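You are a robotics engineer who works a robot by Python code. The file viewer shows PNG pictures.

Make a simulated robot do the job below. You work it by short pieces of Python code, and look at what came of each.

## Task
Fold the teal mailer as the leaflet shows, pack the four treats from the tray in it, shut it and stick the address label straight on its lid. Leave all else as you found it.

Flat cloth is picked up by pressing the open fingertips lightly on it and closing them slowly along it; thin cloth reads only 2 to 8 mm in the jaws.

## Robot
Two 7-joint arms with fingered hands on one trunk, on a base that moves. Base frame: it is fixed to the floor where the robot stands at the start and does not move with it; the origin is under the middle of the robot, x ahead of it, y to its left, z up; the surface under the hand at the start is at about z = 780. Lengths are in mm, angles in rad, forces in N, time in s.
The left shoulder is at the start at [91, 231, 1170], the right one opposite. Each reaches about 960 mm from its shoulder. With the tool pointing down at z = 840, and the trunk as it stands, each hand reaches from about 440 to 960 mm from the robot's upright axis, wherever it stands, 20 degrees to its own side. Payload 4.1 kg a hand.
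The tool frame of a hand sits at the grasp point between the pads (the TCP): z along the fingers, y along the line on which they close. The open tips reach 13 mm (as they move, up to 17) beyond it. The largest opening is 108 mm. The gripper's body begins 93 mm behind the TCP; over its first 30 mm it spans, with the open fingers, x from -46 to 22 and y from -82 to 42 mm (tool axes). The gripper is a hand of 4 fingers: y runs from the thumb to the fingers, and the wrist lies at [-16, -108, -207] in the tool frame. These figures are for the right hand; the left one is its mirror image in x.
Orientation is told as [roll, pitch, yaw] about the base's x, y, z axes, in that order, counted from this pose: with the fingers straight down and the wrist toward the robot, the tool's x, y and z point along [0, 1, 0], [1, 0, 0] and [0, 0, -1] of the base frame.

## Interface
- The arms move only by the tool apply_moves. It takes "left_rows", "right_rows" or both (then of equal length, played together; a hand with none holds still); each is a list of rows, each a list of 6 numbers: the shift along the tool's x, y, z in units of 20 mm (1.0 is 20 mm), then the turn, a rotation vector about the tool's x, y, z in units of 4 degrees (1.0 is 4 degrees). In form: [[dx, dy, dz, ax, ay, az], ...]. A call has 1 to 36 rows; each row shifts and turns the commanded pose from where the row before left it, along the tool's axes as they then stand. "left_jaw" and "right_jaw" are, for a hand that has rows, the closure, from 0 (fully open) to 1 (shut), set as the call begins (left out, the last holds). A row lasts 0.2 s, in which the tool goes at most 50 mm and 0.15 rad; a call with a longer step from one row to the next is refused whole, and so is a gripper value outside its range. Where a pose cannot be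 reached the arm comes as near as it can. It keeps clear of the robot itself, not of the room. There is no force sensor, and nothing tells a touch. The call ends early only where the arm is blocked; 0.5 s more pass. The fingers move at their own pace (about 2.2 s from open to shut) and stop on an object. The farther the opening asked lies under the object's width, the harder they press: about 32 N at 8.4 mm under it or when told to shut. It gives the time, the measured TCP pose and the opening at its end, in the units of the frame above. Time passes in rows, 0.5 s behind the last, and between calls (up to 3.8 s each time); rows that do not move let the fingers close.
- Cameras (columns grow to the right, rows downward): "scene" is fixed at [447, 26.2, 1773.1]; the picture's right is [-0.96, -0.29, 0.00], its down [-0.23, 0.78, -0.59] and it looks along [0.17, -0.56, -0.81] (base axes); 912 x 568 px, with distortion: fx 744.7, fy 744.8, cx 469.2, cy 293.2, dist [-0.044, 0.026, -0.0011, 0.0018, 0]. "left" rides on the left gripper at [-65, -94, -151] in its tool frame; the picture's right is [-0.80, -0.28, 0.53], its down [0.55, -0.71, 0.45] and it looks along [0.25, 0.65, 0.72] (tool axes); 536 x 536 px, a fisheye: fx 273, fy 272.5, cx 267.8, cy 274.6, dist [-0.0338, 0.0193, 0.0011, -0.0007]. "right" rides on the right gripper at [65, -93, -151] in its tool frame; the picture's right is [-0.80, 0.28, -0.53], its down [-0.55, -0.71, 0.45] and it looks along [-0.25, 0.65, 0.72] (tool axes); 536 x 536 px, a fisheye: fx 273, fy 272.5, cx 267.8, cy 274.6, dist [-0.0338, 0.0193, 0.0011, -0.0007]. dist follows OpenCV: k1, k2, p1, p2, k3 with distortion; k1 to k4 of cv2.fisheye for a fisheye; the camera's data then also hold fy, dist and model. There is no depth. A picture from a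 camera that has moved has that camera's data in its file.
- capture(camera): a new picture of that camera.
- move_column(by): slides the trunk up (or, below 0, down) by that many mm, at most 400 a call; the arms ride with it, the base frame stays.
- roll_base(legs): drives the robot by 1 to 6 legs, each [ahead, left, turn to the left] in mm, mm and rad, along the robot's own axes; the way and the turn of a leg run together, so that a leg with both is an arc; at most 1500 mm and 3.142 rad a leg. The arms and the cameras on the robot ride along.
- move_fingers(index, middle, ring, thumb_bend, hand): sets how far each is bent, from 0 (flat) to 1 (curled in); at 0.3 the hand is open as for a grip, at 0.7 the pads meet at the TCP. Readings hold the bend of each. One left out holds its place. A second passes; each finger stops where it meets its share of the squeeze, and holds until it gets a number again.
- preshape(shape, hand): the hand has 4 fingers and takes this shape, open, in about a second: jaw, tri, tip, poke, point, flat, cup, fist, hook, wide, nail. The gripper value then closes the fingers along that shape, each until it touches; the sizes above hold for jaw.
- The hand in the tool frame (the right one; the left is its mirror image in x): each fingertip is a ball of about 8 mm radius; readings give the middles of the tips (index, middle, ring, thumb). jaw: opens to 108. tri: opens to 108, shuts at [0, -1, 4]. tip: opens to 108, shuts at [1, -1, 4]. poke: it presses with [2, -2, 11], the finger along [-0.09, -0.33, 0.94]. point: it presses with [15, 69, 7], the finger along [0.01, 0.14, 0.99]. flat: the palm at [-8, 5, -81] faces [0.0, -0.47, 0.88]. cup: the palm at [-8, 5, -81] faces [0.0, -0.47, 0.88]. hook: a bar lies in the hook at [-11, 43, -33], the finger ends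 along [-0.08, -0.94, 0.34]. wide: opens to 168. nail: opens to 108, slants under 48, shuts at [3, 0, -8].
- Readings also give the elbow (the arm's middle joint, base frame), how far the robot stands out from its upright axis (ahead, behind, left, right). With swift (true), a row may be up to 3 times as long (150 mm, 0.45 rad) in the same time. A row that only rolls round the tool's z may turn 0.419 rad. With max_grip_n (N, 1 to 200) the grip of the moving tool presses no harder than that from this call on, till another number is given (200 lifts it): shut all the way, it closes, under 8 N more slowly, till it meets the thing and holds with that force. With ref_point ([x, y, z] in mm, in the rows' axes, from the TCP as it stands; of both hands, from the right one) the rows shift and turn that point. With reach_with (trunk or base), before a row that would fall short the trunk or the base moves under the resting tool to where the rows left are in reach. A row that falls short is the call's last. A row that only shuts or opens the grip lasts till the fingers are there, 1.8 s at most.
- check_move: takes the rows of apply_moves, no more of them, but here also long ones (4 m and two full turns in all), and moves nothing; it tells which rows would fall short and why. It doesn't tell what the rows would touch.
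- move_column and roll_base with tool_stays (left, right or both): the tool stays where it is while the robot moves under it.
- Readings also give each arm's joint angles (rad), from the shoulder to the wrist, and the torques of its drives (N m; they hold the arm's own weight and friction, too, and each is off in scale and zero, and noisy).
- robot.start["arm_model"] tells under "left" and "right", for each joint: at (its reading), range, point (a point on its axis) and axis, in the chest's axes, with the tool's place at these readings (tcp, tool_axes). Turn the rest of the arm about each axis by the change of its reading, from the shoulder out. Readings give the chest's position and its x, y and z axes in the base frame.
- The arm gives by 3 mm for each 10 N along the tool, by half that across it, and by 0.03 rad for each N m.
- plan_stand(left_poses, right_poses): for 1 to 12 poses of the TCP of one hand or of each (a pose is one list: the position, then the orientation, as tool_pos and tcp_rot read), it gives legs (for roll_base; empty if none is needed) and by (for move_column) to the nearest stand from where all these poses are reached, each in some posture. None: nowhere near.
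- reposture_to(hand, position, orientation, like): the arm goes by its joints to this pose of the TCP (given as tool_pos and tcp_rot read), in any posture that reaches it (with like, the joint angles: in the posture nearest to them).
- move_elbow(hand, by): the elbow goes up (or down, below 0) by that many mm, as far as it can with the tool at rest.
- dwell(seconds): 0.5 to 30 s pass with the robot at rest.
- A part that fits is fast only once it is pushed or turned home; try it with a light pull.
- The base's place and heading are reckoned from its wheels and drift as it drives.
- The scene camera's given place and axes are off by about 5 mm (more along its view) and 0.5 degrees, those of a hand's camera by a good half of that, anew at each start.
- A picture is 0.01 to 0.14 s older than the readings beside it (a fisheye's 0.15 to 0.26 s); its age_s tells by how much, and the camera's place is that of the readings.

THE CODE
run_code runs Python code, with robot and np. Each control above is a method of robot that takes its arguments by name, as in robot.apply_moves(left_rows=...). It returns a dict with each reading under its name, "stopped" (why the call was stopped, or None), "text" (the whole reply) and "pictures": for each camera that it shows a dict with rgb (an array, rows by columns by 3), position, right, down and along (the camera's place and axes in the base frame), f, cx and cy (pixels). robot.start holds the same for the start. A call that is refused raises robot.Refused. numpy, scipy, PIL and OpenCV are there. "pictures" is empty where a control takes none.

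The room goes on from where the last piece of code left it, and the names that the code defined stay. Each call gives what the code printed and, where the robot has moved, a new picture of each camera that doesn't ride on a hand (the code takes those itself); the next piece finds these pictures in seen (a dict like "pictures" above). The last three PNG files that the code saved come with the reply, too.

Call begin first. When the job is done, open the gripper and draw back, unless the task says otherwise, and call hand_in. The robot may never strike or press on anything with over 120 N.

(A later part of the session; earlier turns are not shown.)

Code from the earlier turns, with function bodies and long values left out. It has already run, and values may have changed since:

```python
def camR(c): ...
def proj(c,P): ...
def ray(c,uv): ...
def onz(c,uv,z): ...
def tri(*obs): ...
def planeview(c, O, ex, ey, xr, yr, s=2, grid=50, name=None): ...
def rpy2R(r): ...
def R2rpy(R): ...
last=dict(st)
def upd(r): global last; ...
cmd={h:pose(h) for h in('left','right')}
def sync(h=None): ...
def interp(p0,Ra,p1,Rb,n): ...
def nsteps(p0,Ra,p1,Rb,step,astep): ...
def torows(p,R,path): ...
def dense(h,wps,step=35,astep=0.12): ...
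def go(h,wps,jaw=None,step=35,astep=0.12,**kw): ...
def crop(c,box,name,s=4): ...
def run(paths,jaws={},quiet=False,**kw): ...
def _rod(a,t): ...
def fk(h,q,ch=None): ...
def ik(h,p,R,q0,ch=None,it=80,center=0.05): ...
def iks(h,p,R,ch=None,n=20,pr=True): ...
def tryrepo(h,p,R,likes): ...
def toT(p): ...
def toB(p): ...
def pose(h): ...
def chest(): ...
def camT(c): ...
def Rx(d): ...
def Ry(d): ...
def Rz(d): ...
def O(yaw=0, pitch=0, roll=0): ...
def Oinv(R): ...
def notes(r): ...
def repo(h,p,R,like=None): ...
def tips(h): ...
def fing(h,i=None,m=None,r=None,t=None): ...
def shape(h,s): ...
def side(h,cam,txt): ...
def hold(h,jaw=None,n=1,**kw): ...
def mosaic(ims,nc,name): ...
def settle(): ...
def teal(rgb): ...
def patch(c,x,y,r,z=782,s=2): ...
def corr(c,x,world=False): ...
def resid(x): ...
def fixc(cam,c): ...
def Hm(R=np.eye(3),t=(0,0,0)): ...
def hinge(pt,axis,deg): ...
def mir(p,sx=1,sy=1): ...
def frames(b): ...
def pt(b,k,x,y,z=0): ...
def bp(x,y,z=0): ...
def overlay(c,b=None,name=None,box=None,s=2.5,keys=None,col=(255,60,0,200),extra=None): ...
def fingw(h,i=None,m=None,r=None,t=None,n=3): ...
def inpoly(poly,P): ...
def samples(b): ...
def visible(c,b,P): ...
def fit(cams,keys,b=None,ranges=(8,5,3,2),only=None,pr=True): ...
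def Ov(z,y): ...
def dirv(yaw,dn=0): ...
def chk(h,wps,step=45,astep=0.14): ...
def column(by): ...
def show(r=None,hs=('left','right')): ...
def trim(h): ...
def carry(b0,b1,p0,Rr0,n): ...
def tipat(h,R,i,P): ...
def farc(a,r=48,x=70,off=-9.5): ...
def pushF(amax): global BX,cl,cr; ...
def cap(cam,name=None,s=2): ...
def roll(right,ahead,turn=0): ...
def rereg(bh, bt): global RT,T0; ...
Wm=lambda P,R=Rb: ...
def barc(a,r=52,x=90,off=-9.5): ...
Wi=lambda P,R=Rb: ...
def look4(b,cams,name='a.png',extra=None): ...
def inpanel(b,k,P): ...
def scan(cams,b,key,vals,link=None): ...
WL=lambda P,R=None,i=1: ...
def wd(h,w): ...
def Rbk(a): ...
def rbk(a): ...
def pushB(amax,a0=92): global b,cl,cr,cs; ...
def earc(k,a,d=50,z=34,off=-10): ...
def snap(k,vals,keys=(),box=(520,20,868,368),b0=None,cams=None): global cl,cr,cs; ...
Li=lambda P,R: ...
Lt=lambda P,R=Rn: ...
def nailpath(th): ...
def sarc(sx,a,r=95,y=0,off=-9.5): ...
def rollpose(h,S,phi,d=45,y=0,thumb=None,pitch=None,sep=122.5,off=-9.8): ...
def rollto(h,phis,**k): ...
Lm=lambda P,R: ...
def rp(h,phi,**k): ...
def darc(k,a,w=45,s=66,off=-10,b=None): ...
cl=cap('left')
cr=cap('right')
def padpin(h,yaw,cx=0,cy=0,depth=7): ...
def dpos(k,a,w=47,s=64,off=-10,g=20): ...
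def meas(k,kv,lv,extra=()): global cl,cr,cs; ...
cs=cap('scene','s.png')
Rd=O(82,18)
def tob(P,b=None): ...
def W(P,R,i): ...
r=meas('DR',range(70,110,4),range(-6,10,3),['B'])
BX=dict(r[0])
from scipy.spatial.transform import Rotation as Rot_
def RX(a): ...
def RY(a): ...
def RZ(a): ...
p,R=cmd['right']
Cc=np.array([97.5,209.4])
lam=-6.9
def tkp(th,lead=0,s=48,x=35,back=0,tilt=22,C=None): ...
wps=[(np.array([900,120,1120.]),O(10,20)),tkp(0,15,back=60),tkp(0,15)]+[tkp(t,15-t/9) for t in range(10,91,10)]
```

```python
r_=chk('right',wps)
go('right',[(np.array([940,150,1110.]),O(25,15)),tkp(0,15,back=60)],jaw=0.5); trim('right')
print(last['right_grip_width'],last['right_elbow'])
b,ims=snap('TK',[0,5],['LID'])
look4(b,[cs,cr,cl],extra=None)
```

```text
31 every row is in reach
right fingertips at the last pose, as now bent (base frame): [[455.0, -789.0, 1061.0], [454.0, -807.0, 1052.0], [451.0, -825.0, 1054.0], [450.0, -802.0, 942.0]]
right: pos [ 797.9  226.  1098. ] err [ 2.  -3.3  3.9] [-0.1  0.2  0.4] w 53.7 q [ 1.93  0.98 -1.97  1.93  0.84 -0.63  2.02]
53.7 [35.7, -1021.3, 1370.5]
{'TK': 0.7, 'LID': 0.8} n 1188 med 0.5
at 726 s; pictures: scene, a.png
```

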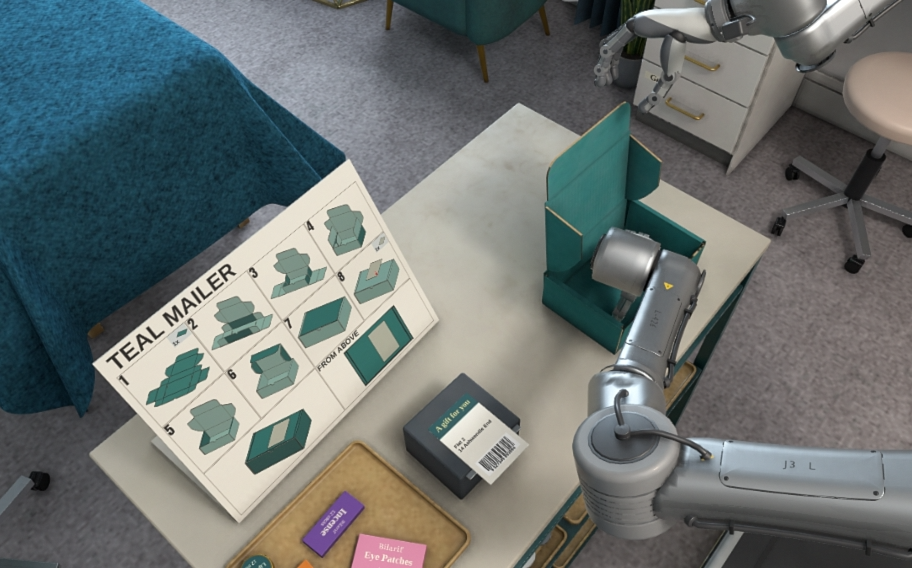

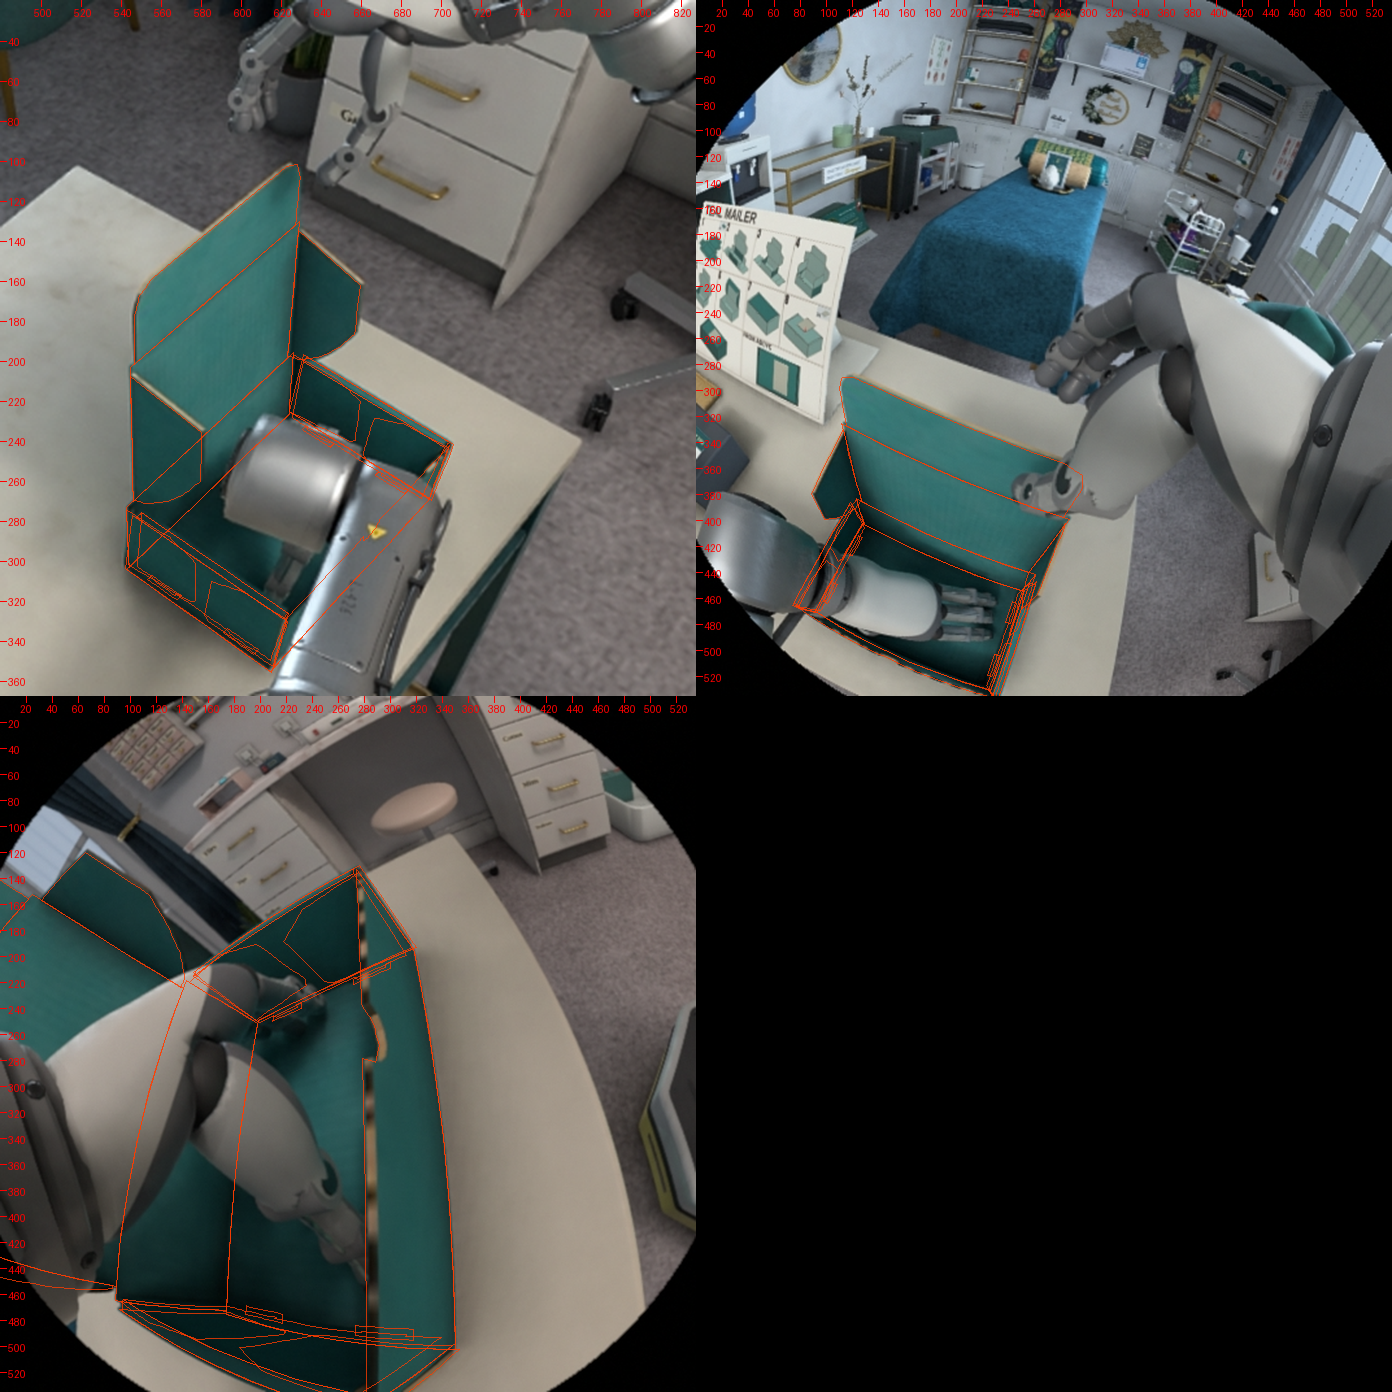

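```python
go('right',[tkp(0,15,s=51)],step=15); trim('right')
print([inpanel(BX,'TK',t).round(1) for t in tips('right')])
hold('right',1.0,4,max_grip_n=25)
print(last['right_grip_width'])
go('right',[tkp(t,15-t/9,s=51) for t in (10,20,30)],step=10)
b,ims=snap('TK',range(10,60,5),['LID','B'])
print([inpanel(b,'TK',t).round(1) for t in tips('right')])
look4(b,[cs,cr,cl],extra=None)
```

```text
right: pos [ 771.4  240.3 1040.9] err [-2.3  2.  -1.1] [-0.1 -0.1 -0.2] w 53.7 q [ 1.81  0.88 -1.93  1.85  0.71 -0.66  2.11]
[array([ 25.6, 342.1, -35.4]), array([ 42.3, 336.2, -35.5]), array([ 61.7, 332.9, -37.2]), array([ 37.2, 321.2,  32.3])]
0.0
right: pos [ 772.7  214.1 1040.9] err [-0.   1.9  2.6] [ 0.   0.4 -0. ] w 0.0 q [ 1.54  0.92 -1.83  2.   -0.08 -1.04  2.37]
{'TK': 20.0, 'LID': 5.6, 'B': 81.5} n 1091 med 0.5
[array([ 24.8, 331.5,  -8.8]), array([ 42.4, 324. ,  -9.6]), array([ 60.2, 321. ,  -8.1]), array([ 33. , 326.3,   4.3])]
at 733 s; pictures: scene, a.png
```

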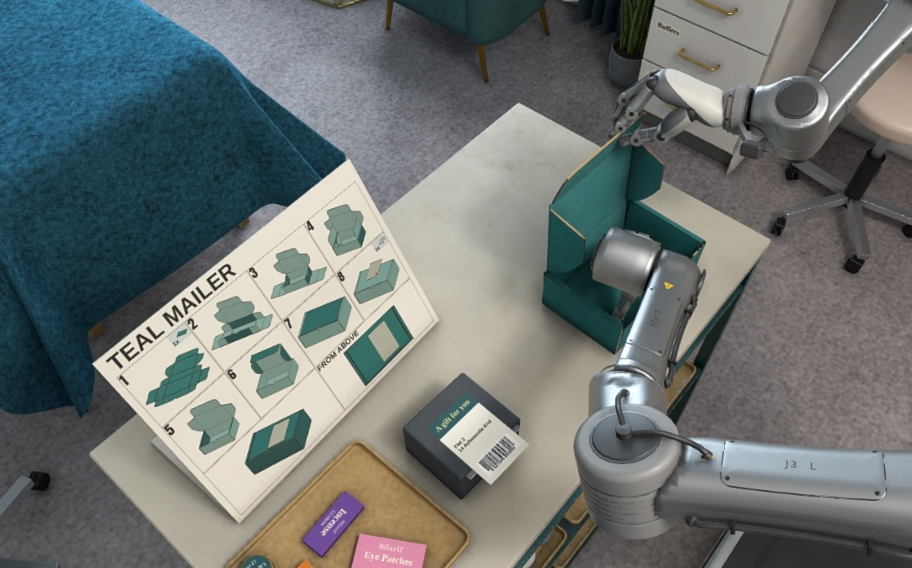

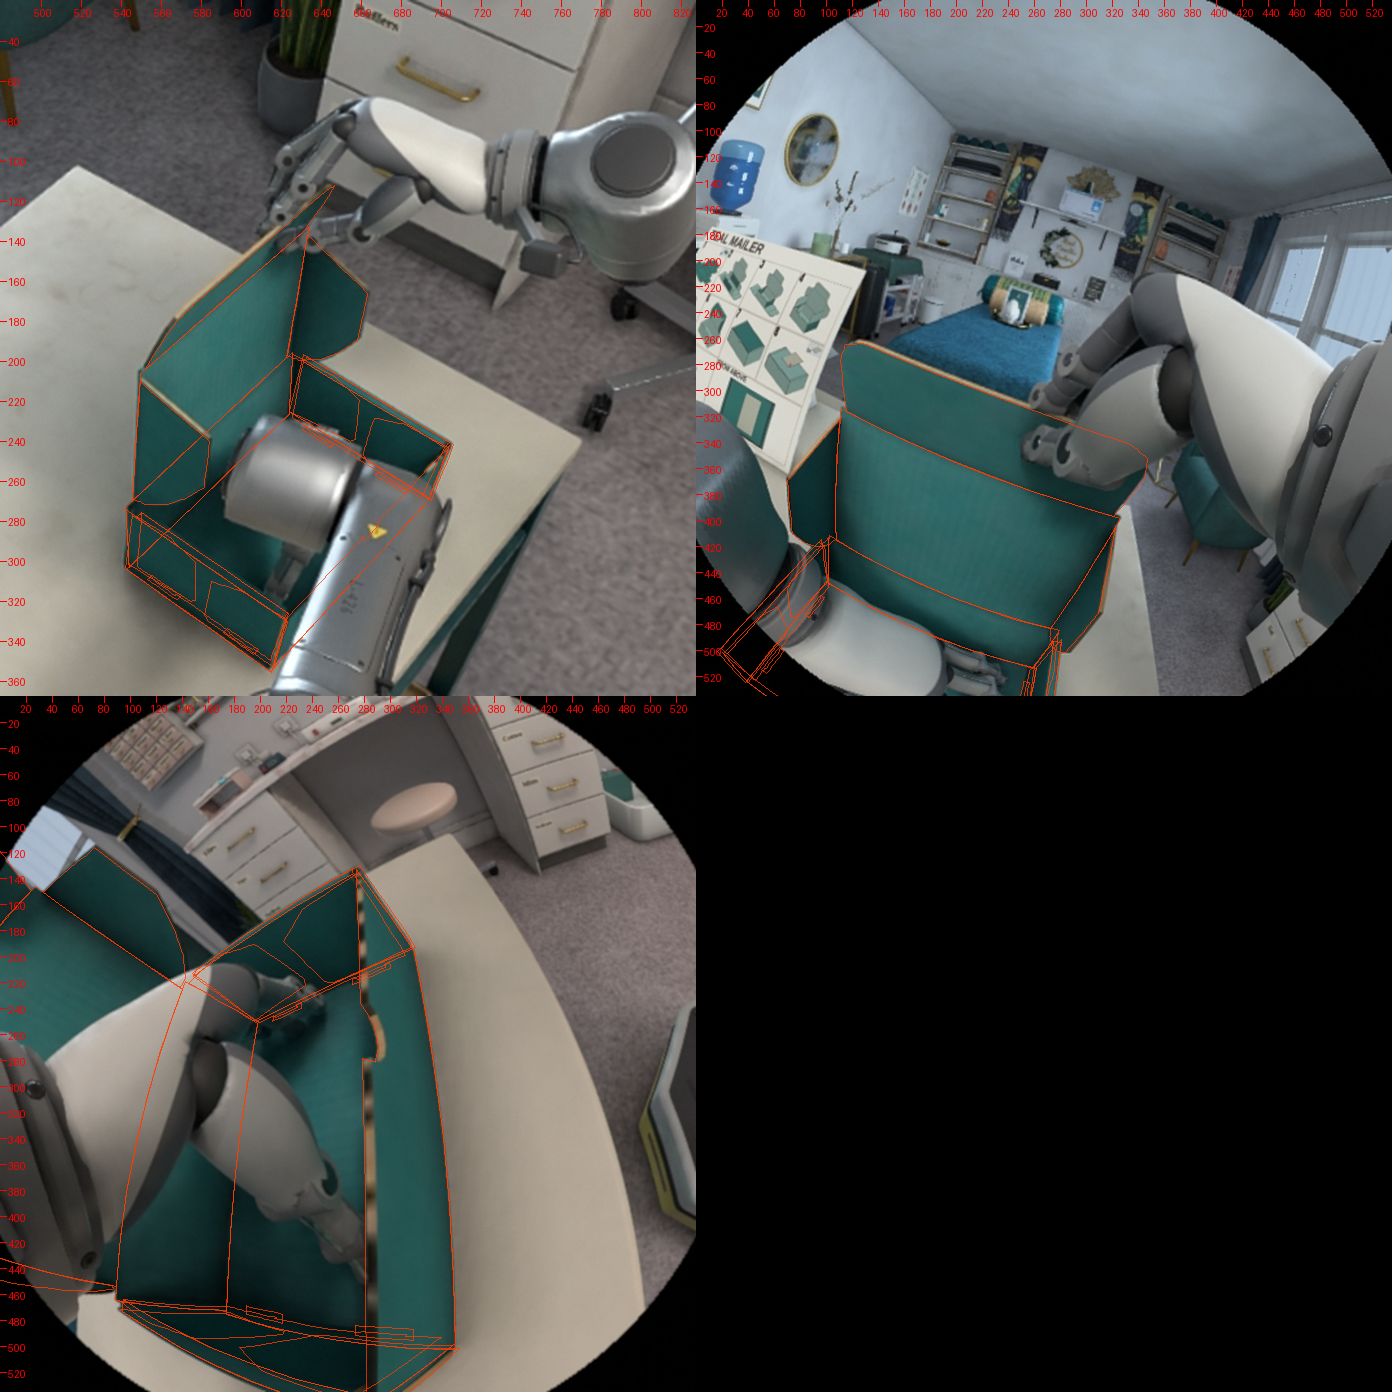

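```python
go('right',[tkp(t,15-t/9,s=50) for t in (40,50,60,70)],step=10)
b,ims=snap('TK',range(40,90,5),['LID','B','x','y','yaw'],b0=b)
print([inpanel(b,'TK',t).round(1) for t in tips('right')])
look4(b,[cs,cr,cl],extra=None)
```

```text
right: pos [ 771.6  187.6 1016.1] err [-0.3  0.   2.1] [0.4 0.1 0.2] w 0.0 q [ 1.32  0.77 -1.92  1.81 -0.84 -1.46  2.48]
{'TK': 71.8, 'LID': -0.8, 'B': 83.6, 'x': 735.5, 'y': 137.0, 'yaw': -1.9} n 925 med 0.39
[array([ 24.3, 331.8,  -5.3]), array([ 41.2, 326.6,  -6.4]), array([ 60.4, 323.6,  -6.7]), array([ 32.3, 330.1,   6.7])]
at 736 s; pictures: scene, a.png
```

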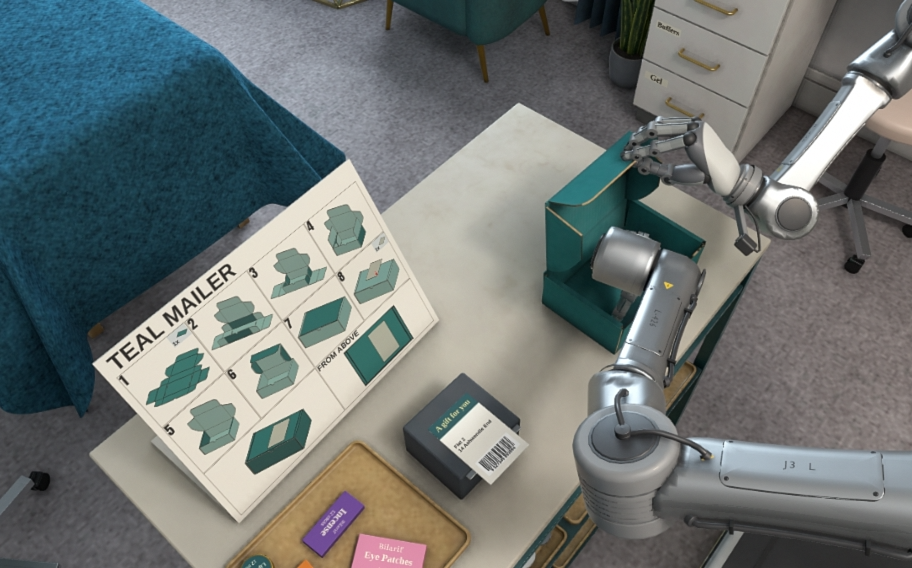

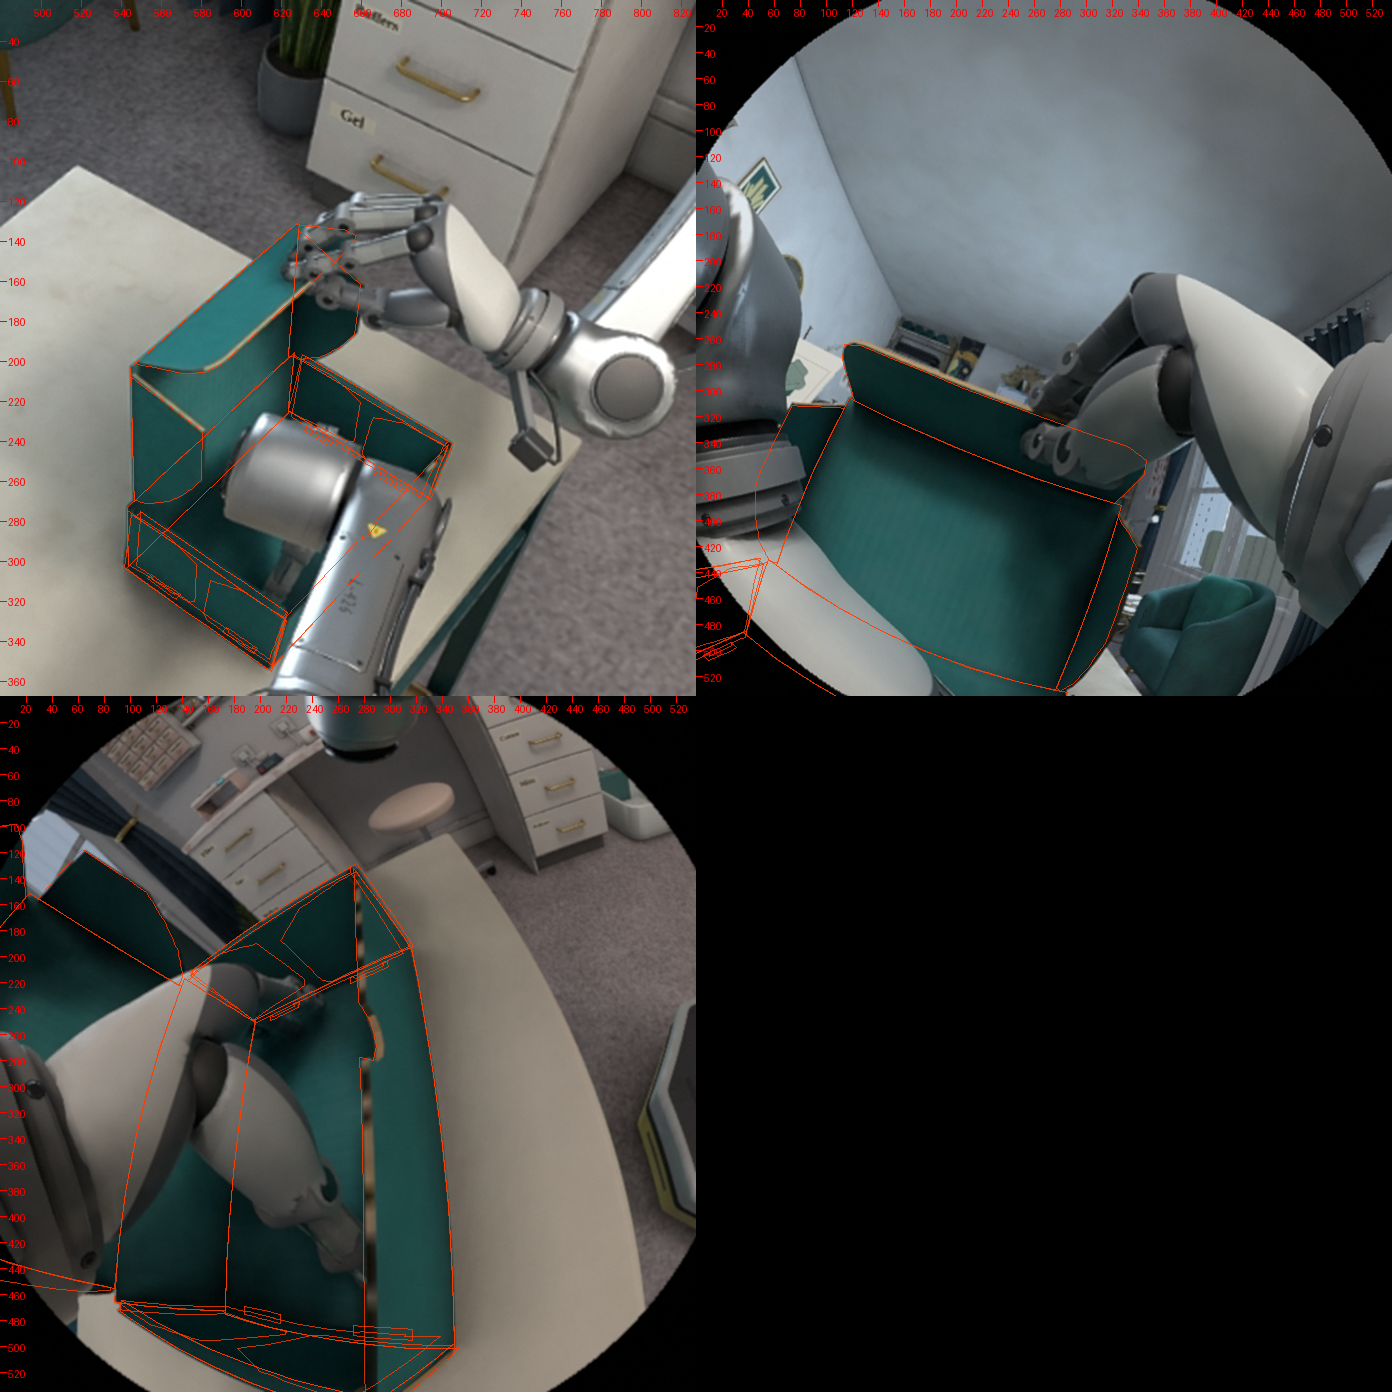

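```python
wps=[tkp(t,l,s=50) for t,l in ((78,3),(85,-1),(91,-5))]
r_=chk('right',wps)
go('right',wps,step=10)
b,ims=snap('TK',range(70,110,5),['LID','B','x','y','yaw'],b0=b)
print([inpanel(b,'TK',t).round(1) for t in tips('right')])
look4(b,[cs,cr,cl],extra=None)
```

```text
3 every row is in reach
right fingertips at the last pose, as now bent (base frame): [[454.0, -788.0, 998.0], [452.0, -806.0, 997.0], [447.0, -825.0, 997.0], [450.0, -795.0, 985.0]]
right: pos [772.7 182.8 997.3] err [1.  0.3 0.8] [ 0.5 -0.  -0.2] w 0.0 q [ 1.25  0.7  -1.95  1.67 -1.   -1.57  2.51]
{'TK': 95.4, 'LID': -2.1, 'B': 84.3, 'x': 735.1, 'y': 137.2, 'yaw': -2.1} n 893 med 0.46
[array([ 25. , 331.9,  -6.4]), array([ 44. , 324.2,  -4.7]), array([ 61.1, 321.8,  -4.8]), array([ 33.7, 331.2,   7.7])]
at 737 s; pictures: scene, a.png
```

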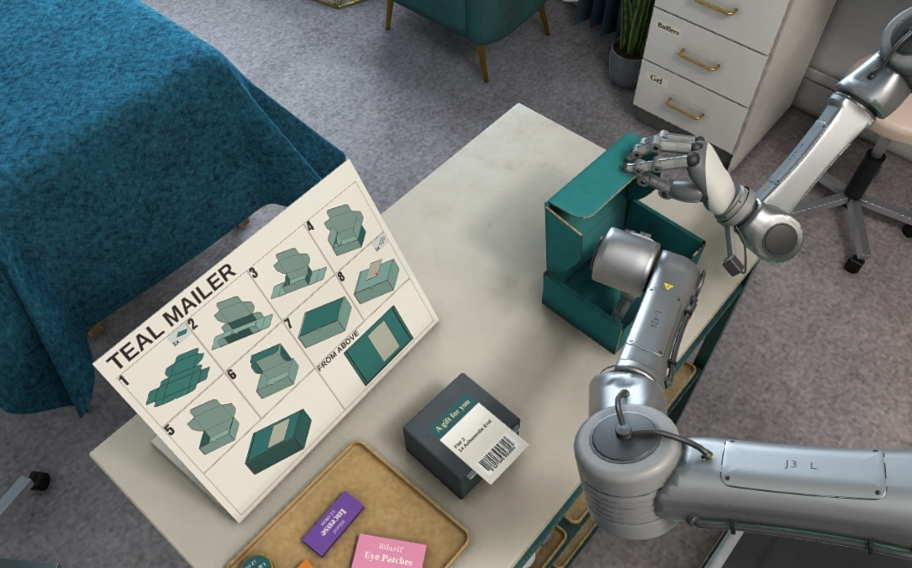

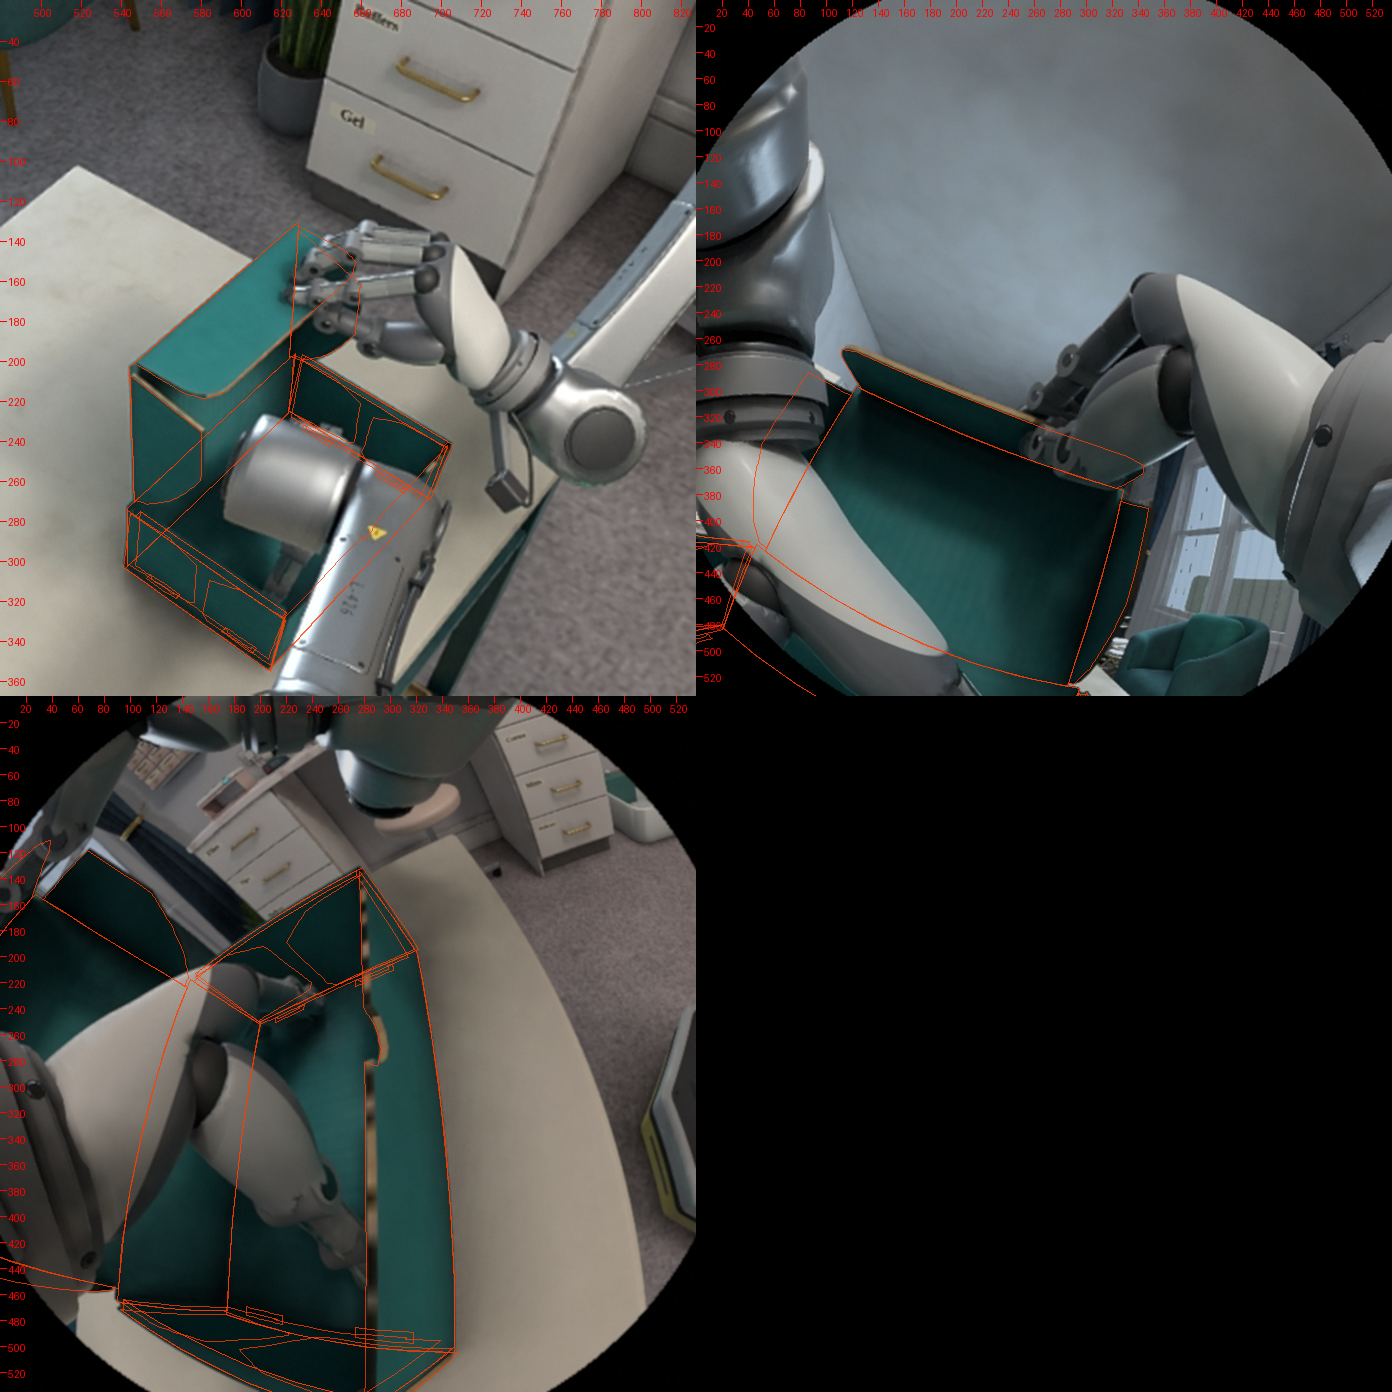

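```python
go('right',[tkp(t,l,s=50) for t,l in ((80,-2),(68,0),(57,0))],step=10)
hold('right',0.55,3)
go('right',[tkp(57,0,s=50,back=40),tkp(57,0,s=50,back=110)],step=20)
b,ims=snap('TK',range(40,90,5),['LID','B','x','y','yaw'],b0=b)
look4(b,[cs,cr,cl],extra=None)
```

```text
right: pos [ 772.3  194.8 1022.4] err [ 0.1  1.  -1.1] [0.  0.  0.2] w 0.0 q [ 1.41  0.86 -1.86  1.98 -0.46 -1.25  2.42]
right: pos [ 809.7  113.2 1090.2] err [-0.9 -1.1  1.3] [0.  0.  0.1] w 48.1 q [ 1.44  1.04 -1.85  2.33 -0.44 -1.39  2.32]
{'TK': 64.1, 'LID': 0.3, 'B': 82.5, 'x': 734.6, 'y': 135.6, 'yaw': -2.2} n 1106 med 0.47
at 744 s; pictures: scene, a.png
```

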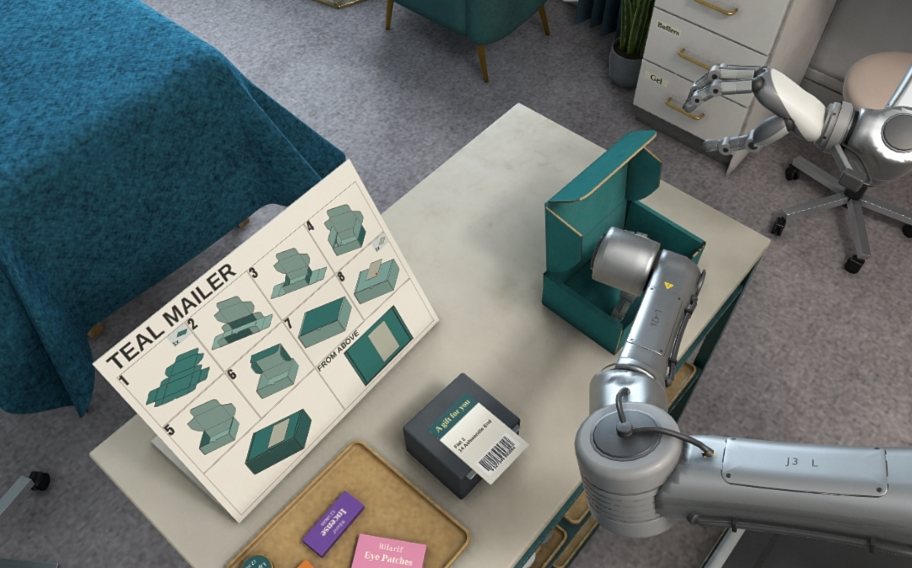

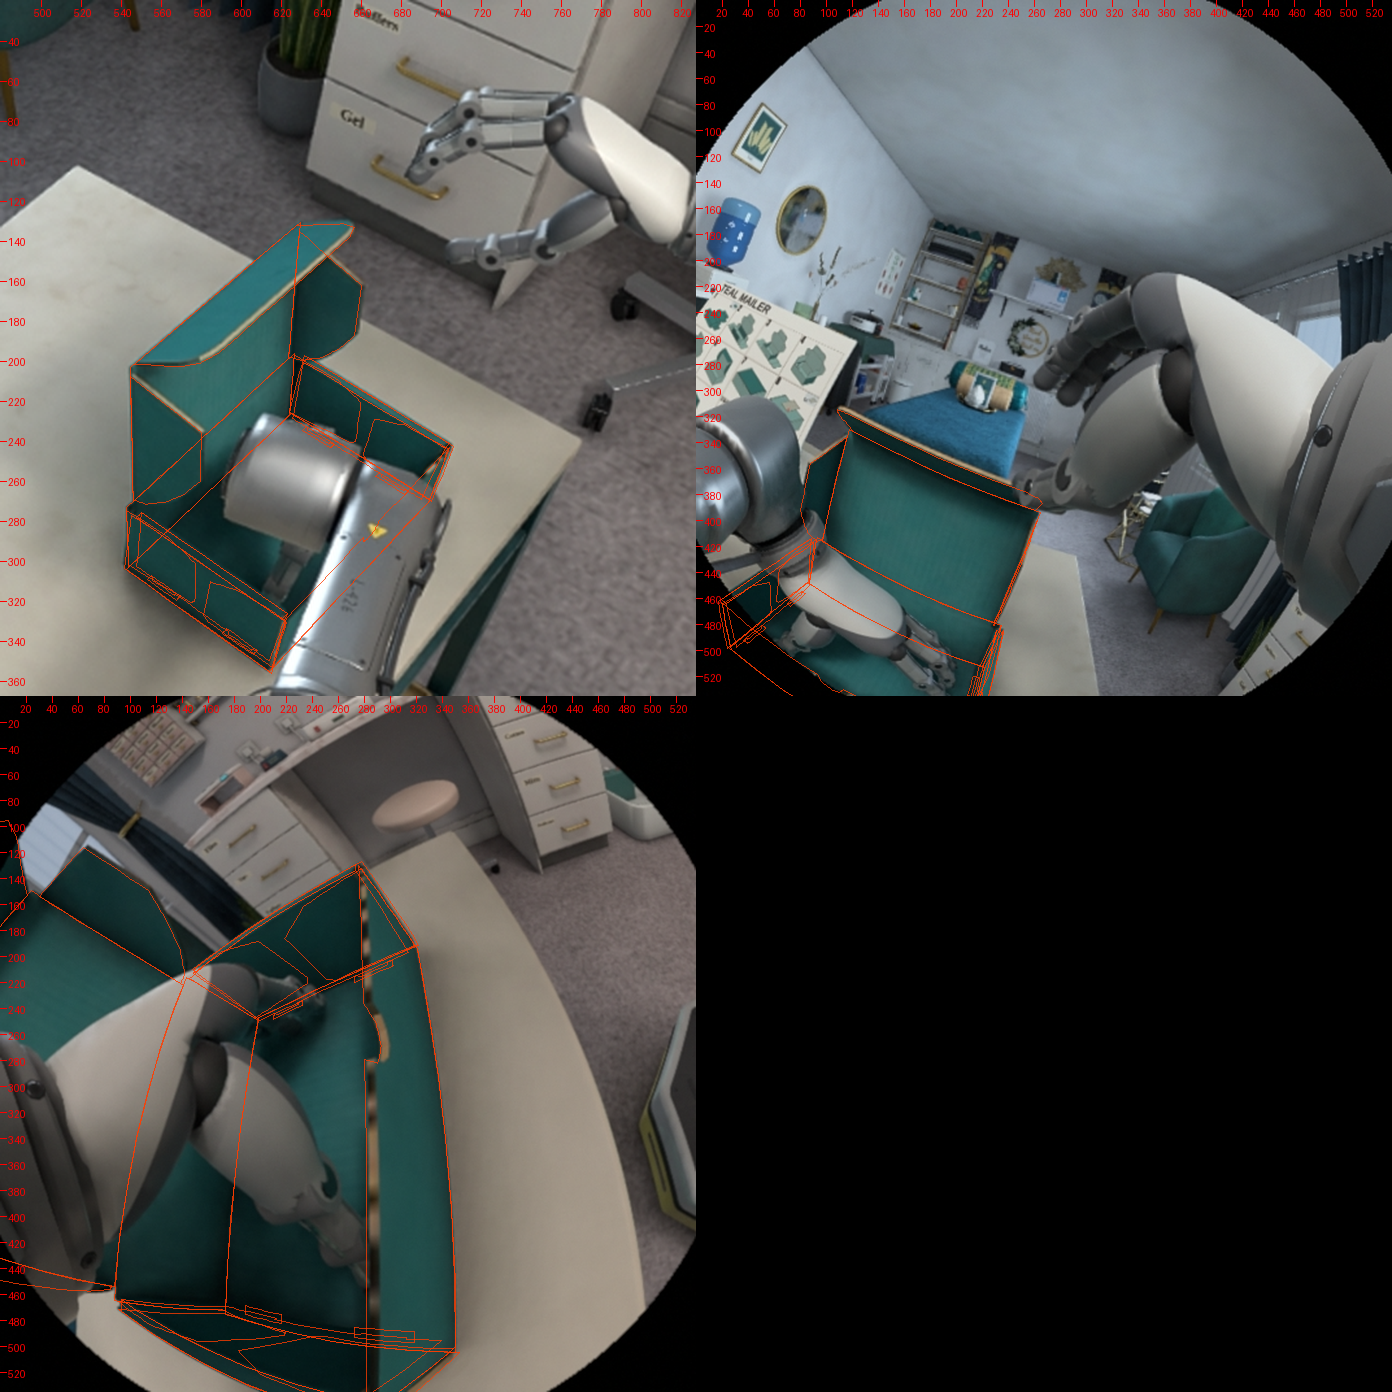

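```python
BX=dict(b)
go('right',[(np.array([960,60,1080.]),O(20,35)),(np.array([1010,20,1020.]),O(20,20))])
p,R=cmd['left']
print([tob(t).round() for t in tips('left')])
go('left',[(p+np.array([0,0,25]),R)],step=8)
go('left',[(p+np.array([0,-2,105]),R),(p+np.array([-10,-70,135]),R)],step=20)
print(chest())
cs=cap('scene','s.png')
```

```text
right: pos [1009.9   19.  1016.7] err [-0.1 -1.  -3.3] [0.  0.4 0.3] w 48.1 q [ 1.59  1.73 -2.09  2.51 -0.06 -0.6   1.76]
[array([86., -5., 13.]), array([79., 25.,  7.]), array([78., 40., 18.]), array([-76., -38.,   7.])]
left: pos [733.7 112.9 804. ] err [-0.7 -2.  -0.2] [-0.1  0.2  0.1] w 148.4 q [ 1.11  0.72 -1.37  1.79  1.2  -0.71  0.06]
left: pos [724.3  44.1 916.3] err [-0.1 -0.8  2.1] [-0.   0.1  0.1] w 149.2 q [ 1.19  0.88 -1.29  2.16  1.17 -0.85  0.31]
(array([ 741.55524378, -495.17534311, 1185.5       ]), array([[-0.00418375, -0.9999691 ,  0.0007575 ],
       [ 0.9999691 , -0.00418375,  0.00327356],
       [-0.0032    ,  0.0007    ,  1.        ]]))
at 749 s; pictures: scene, s.png
```

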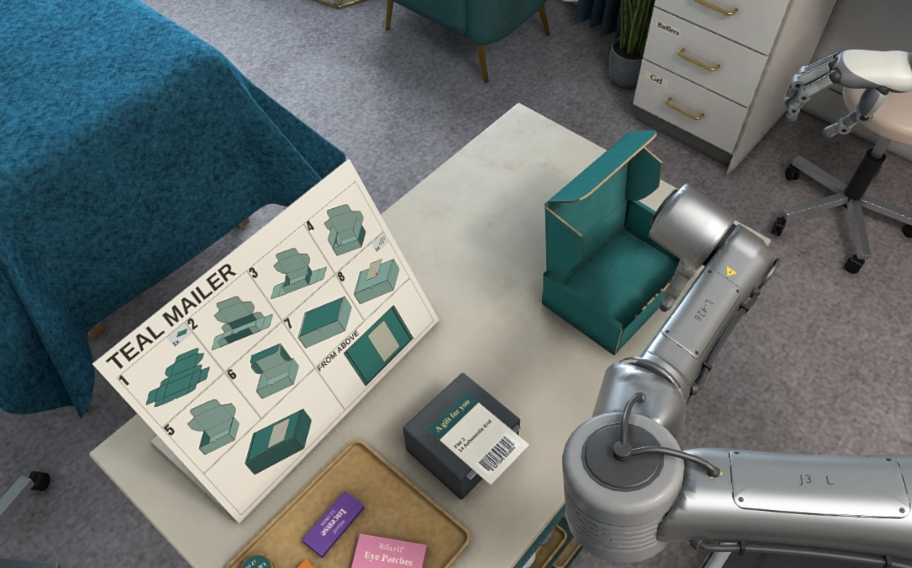

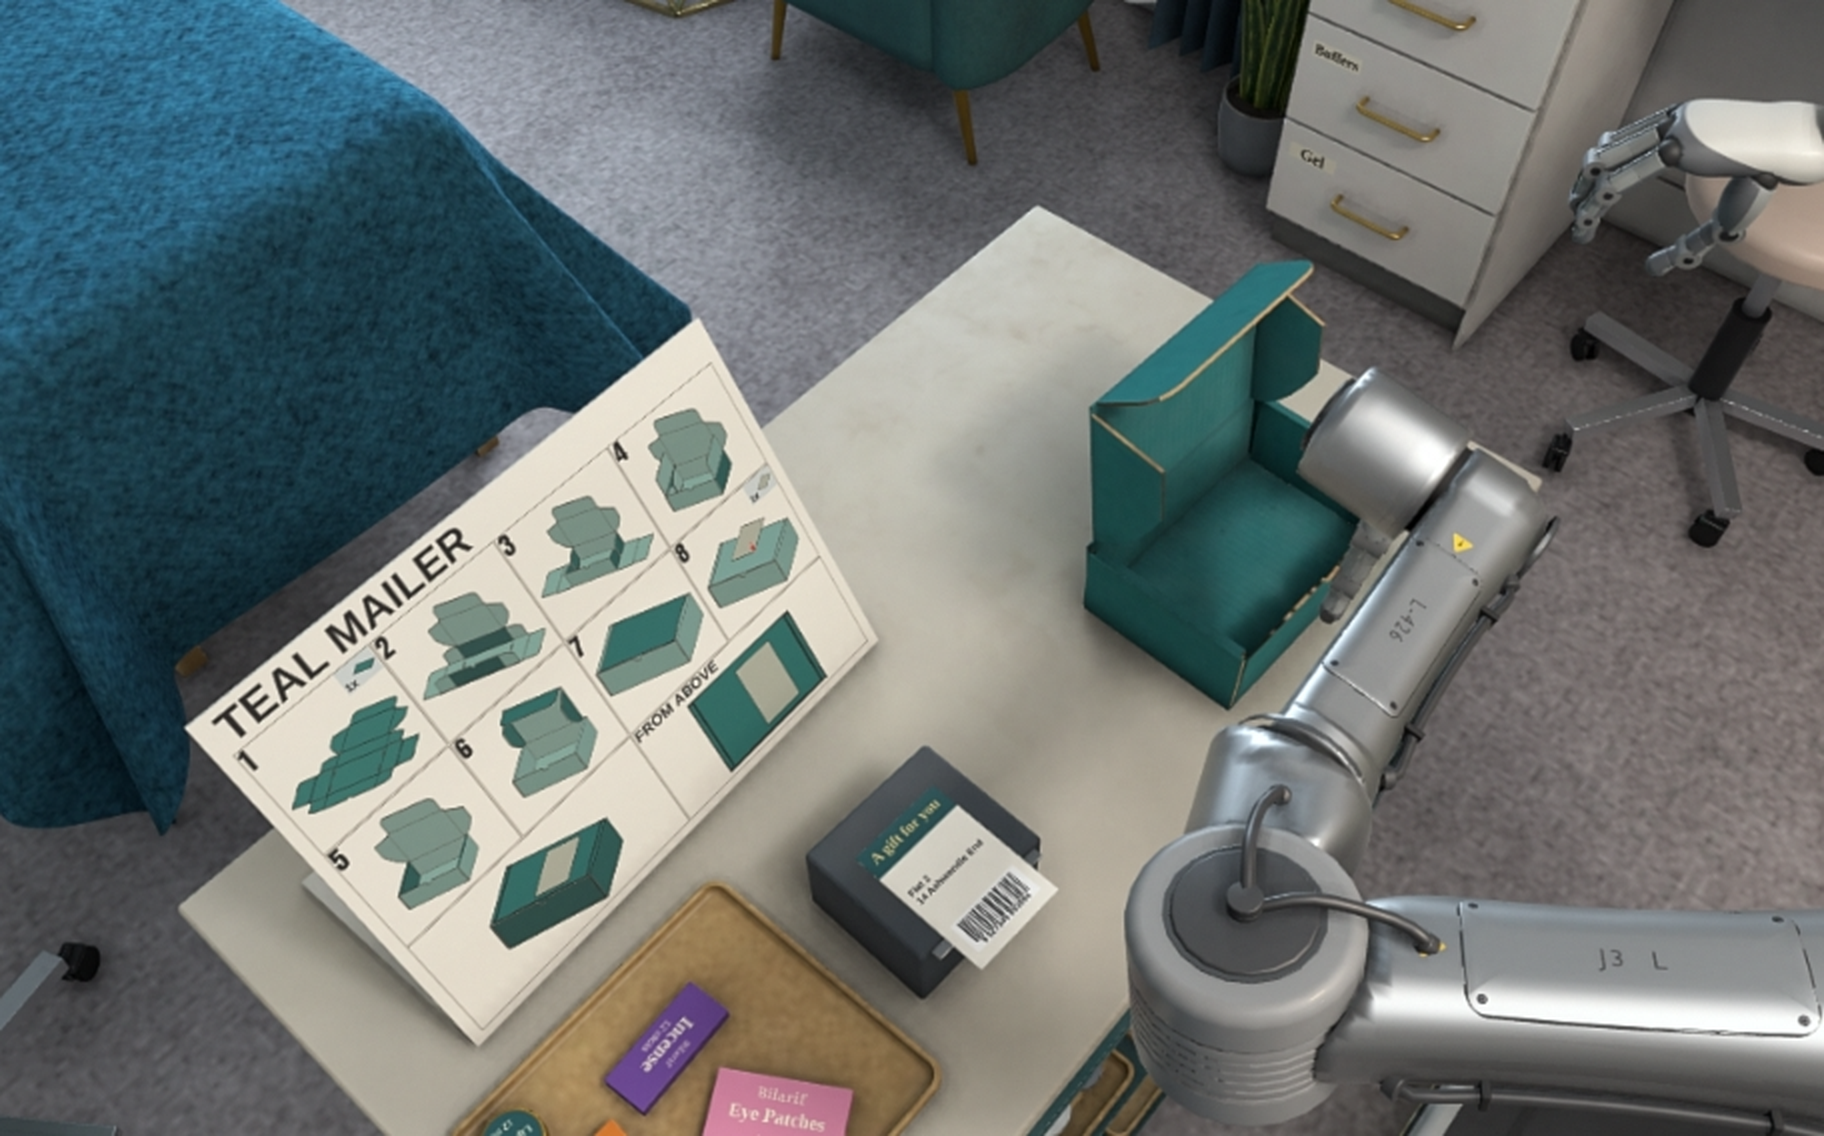

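```python
go('left',[(np.array([690,20,980.]),O(-50,0))],jaw=0.0)
shape('left','jaw')
roll(-130,0)
print(chest()[0]); show()
wp=[(np.array([400,30,1000.]),O(-10,5)),(np.array([150,110,950.]),O(10,5))]
r_=chk('left',wp)
```

```text
left: pos [691.9  19.1 980.8] err [ 1.9 -0.9  0.8] [ 0.1 -0.   0. ] w 104.8 q [ 1.2   0.99 -1.19  2.39  0.97 -1.11  0.86]
[] None [ 614.5 -495.  1185.8]
[ 614.46129241 -495.04295786 1185.8       ]
left: pos [562.5  17.  981.3] err [0. 0. 0.] [0. 0. 0.] w 104.8 q [ 1.2   0.99 -1.19  2.39  0.97 -1.11  0.86]
right: pos [ 881.7   20.4 1017.4] err [0. 0. 0.] [0. 0. 0.] w 48.1 q [ 1.59  1.73 -2.09  2.51 -0.05 -0.61  1.76]
12 every row is in reach
left fingertips at the last pose, as now bent (base frame): [[687.0, -220.0, 950.0], [692.0, -202.0, 951.0], [696.0, -184.0, 954.0], [572.0, -176.0, 942.0]]
at 754 s; pictures: scene
```

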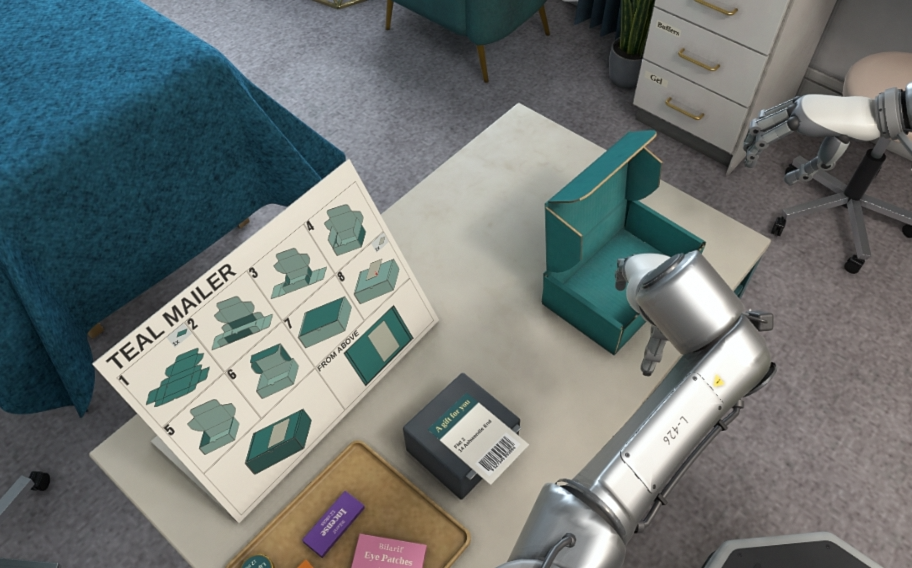

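```python
go('left',[(np.array([400,30,1000.]),O(-10,5)),(np.array([130,60,960.]),O(10,-5)),(np.array([60,60,900.]),O(10,-15))])
settle(); t1=cap('left','a.png',2); cs=cap('scene')
```

```text
left: pos [ 59.5  64.9 898.3] err [-0.5  4.9 -1.7] [-0.1 -0.  -0.1] w 104.8 q [ 0.3   1.04 -0.03  1.79  0.95 -1.58  0.44]
at 759 s; pictures: scene, a.png
```

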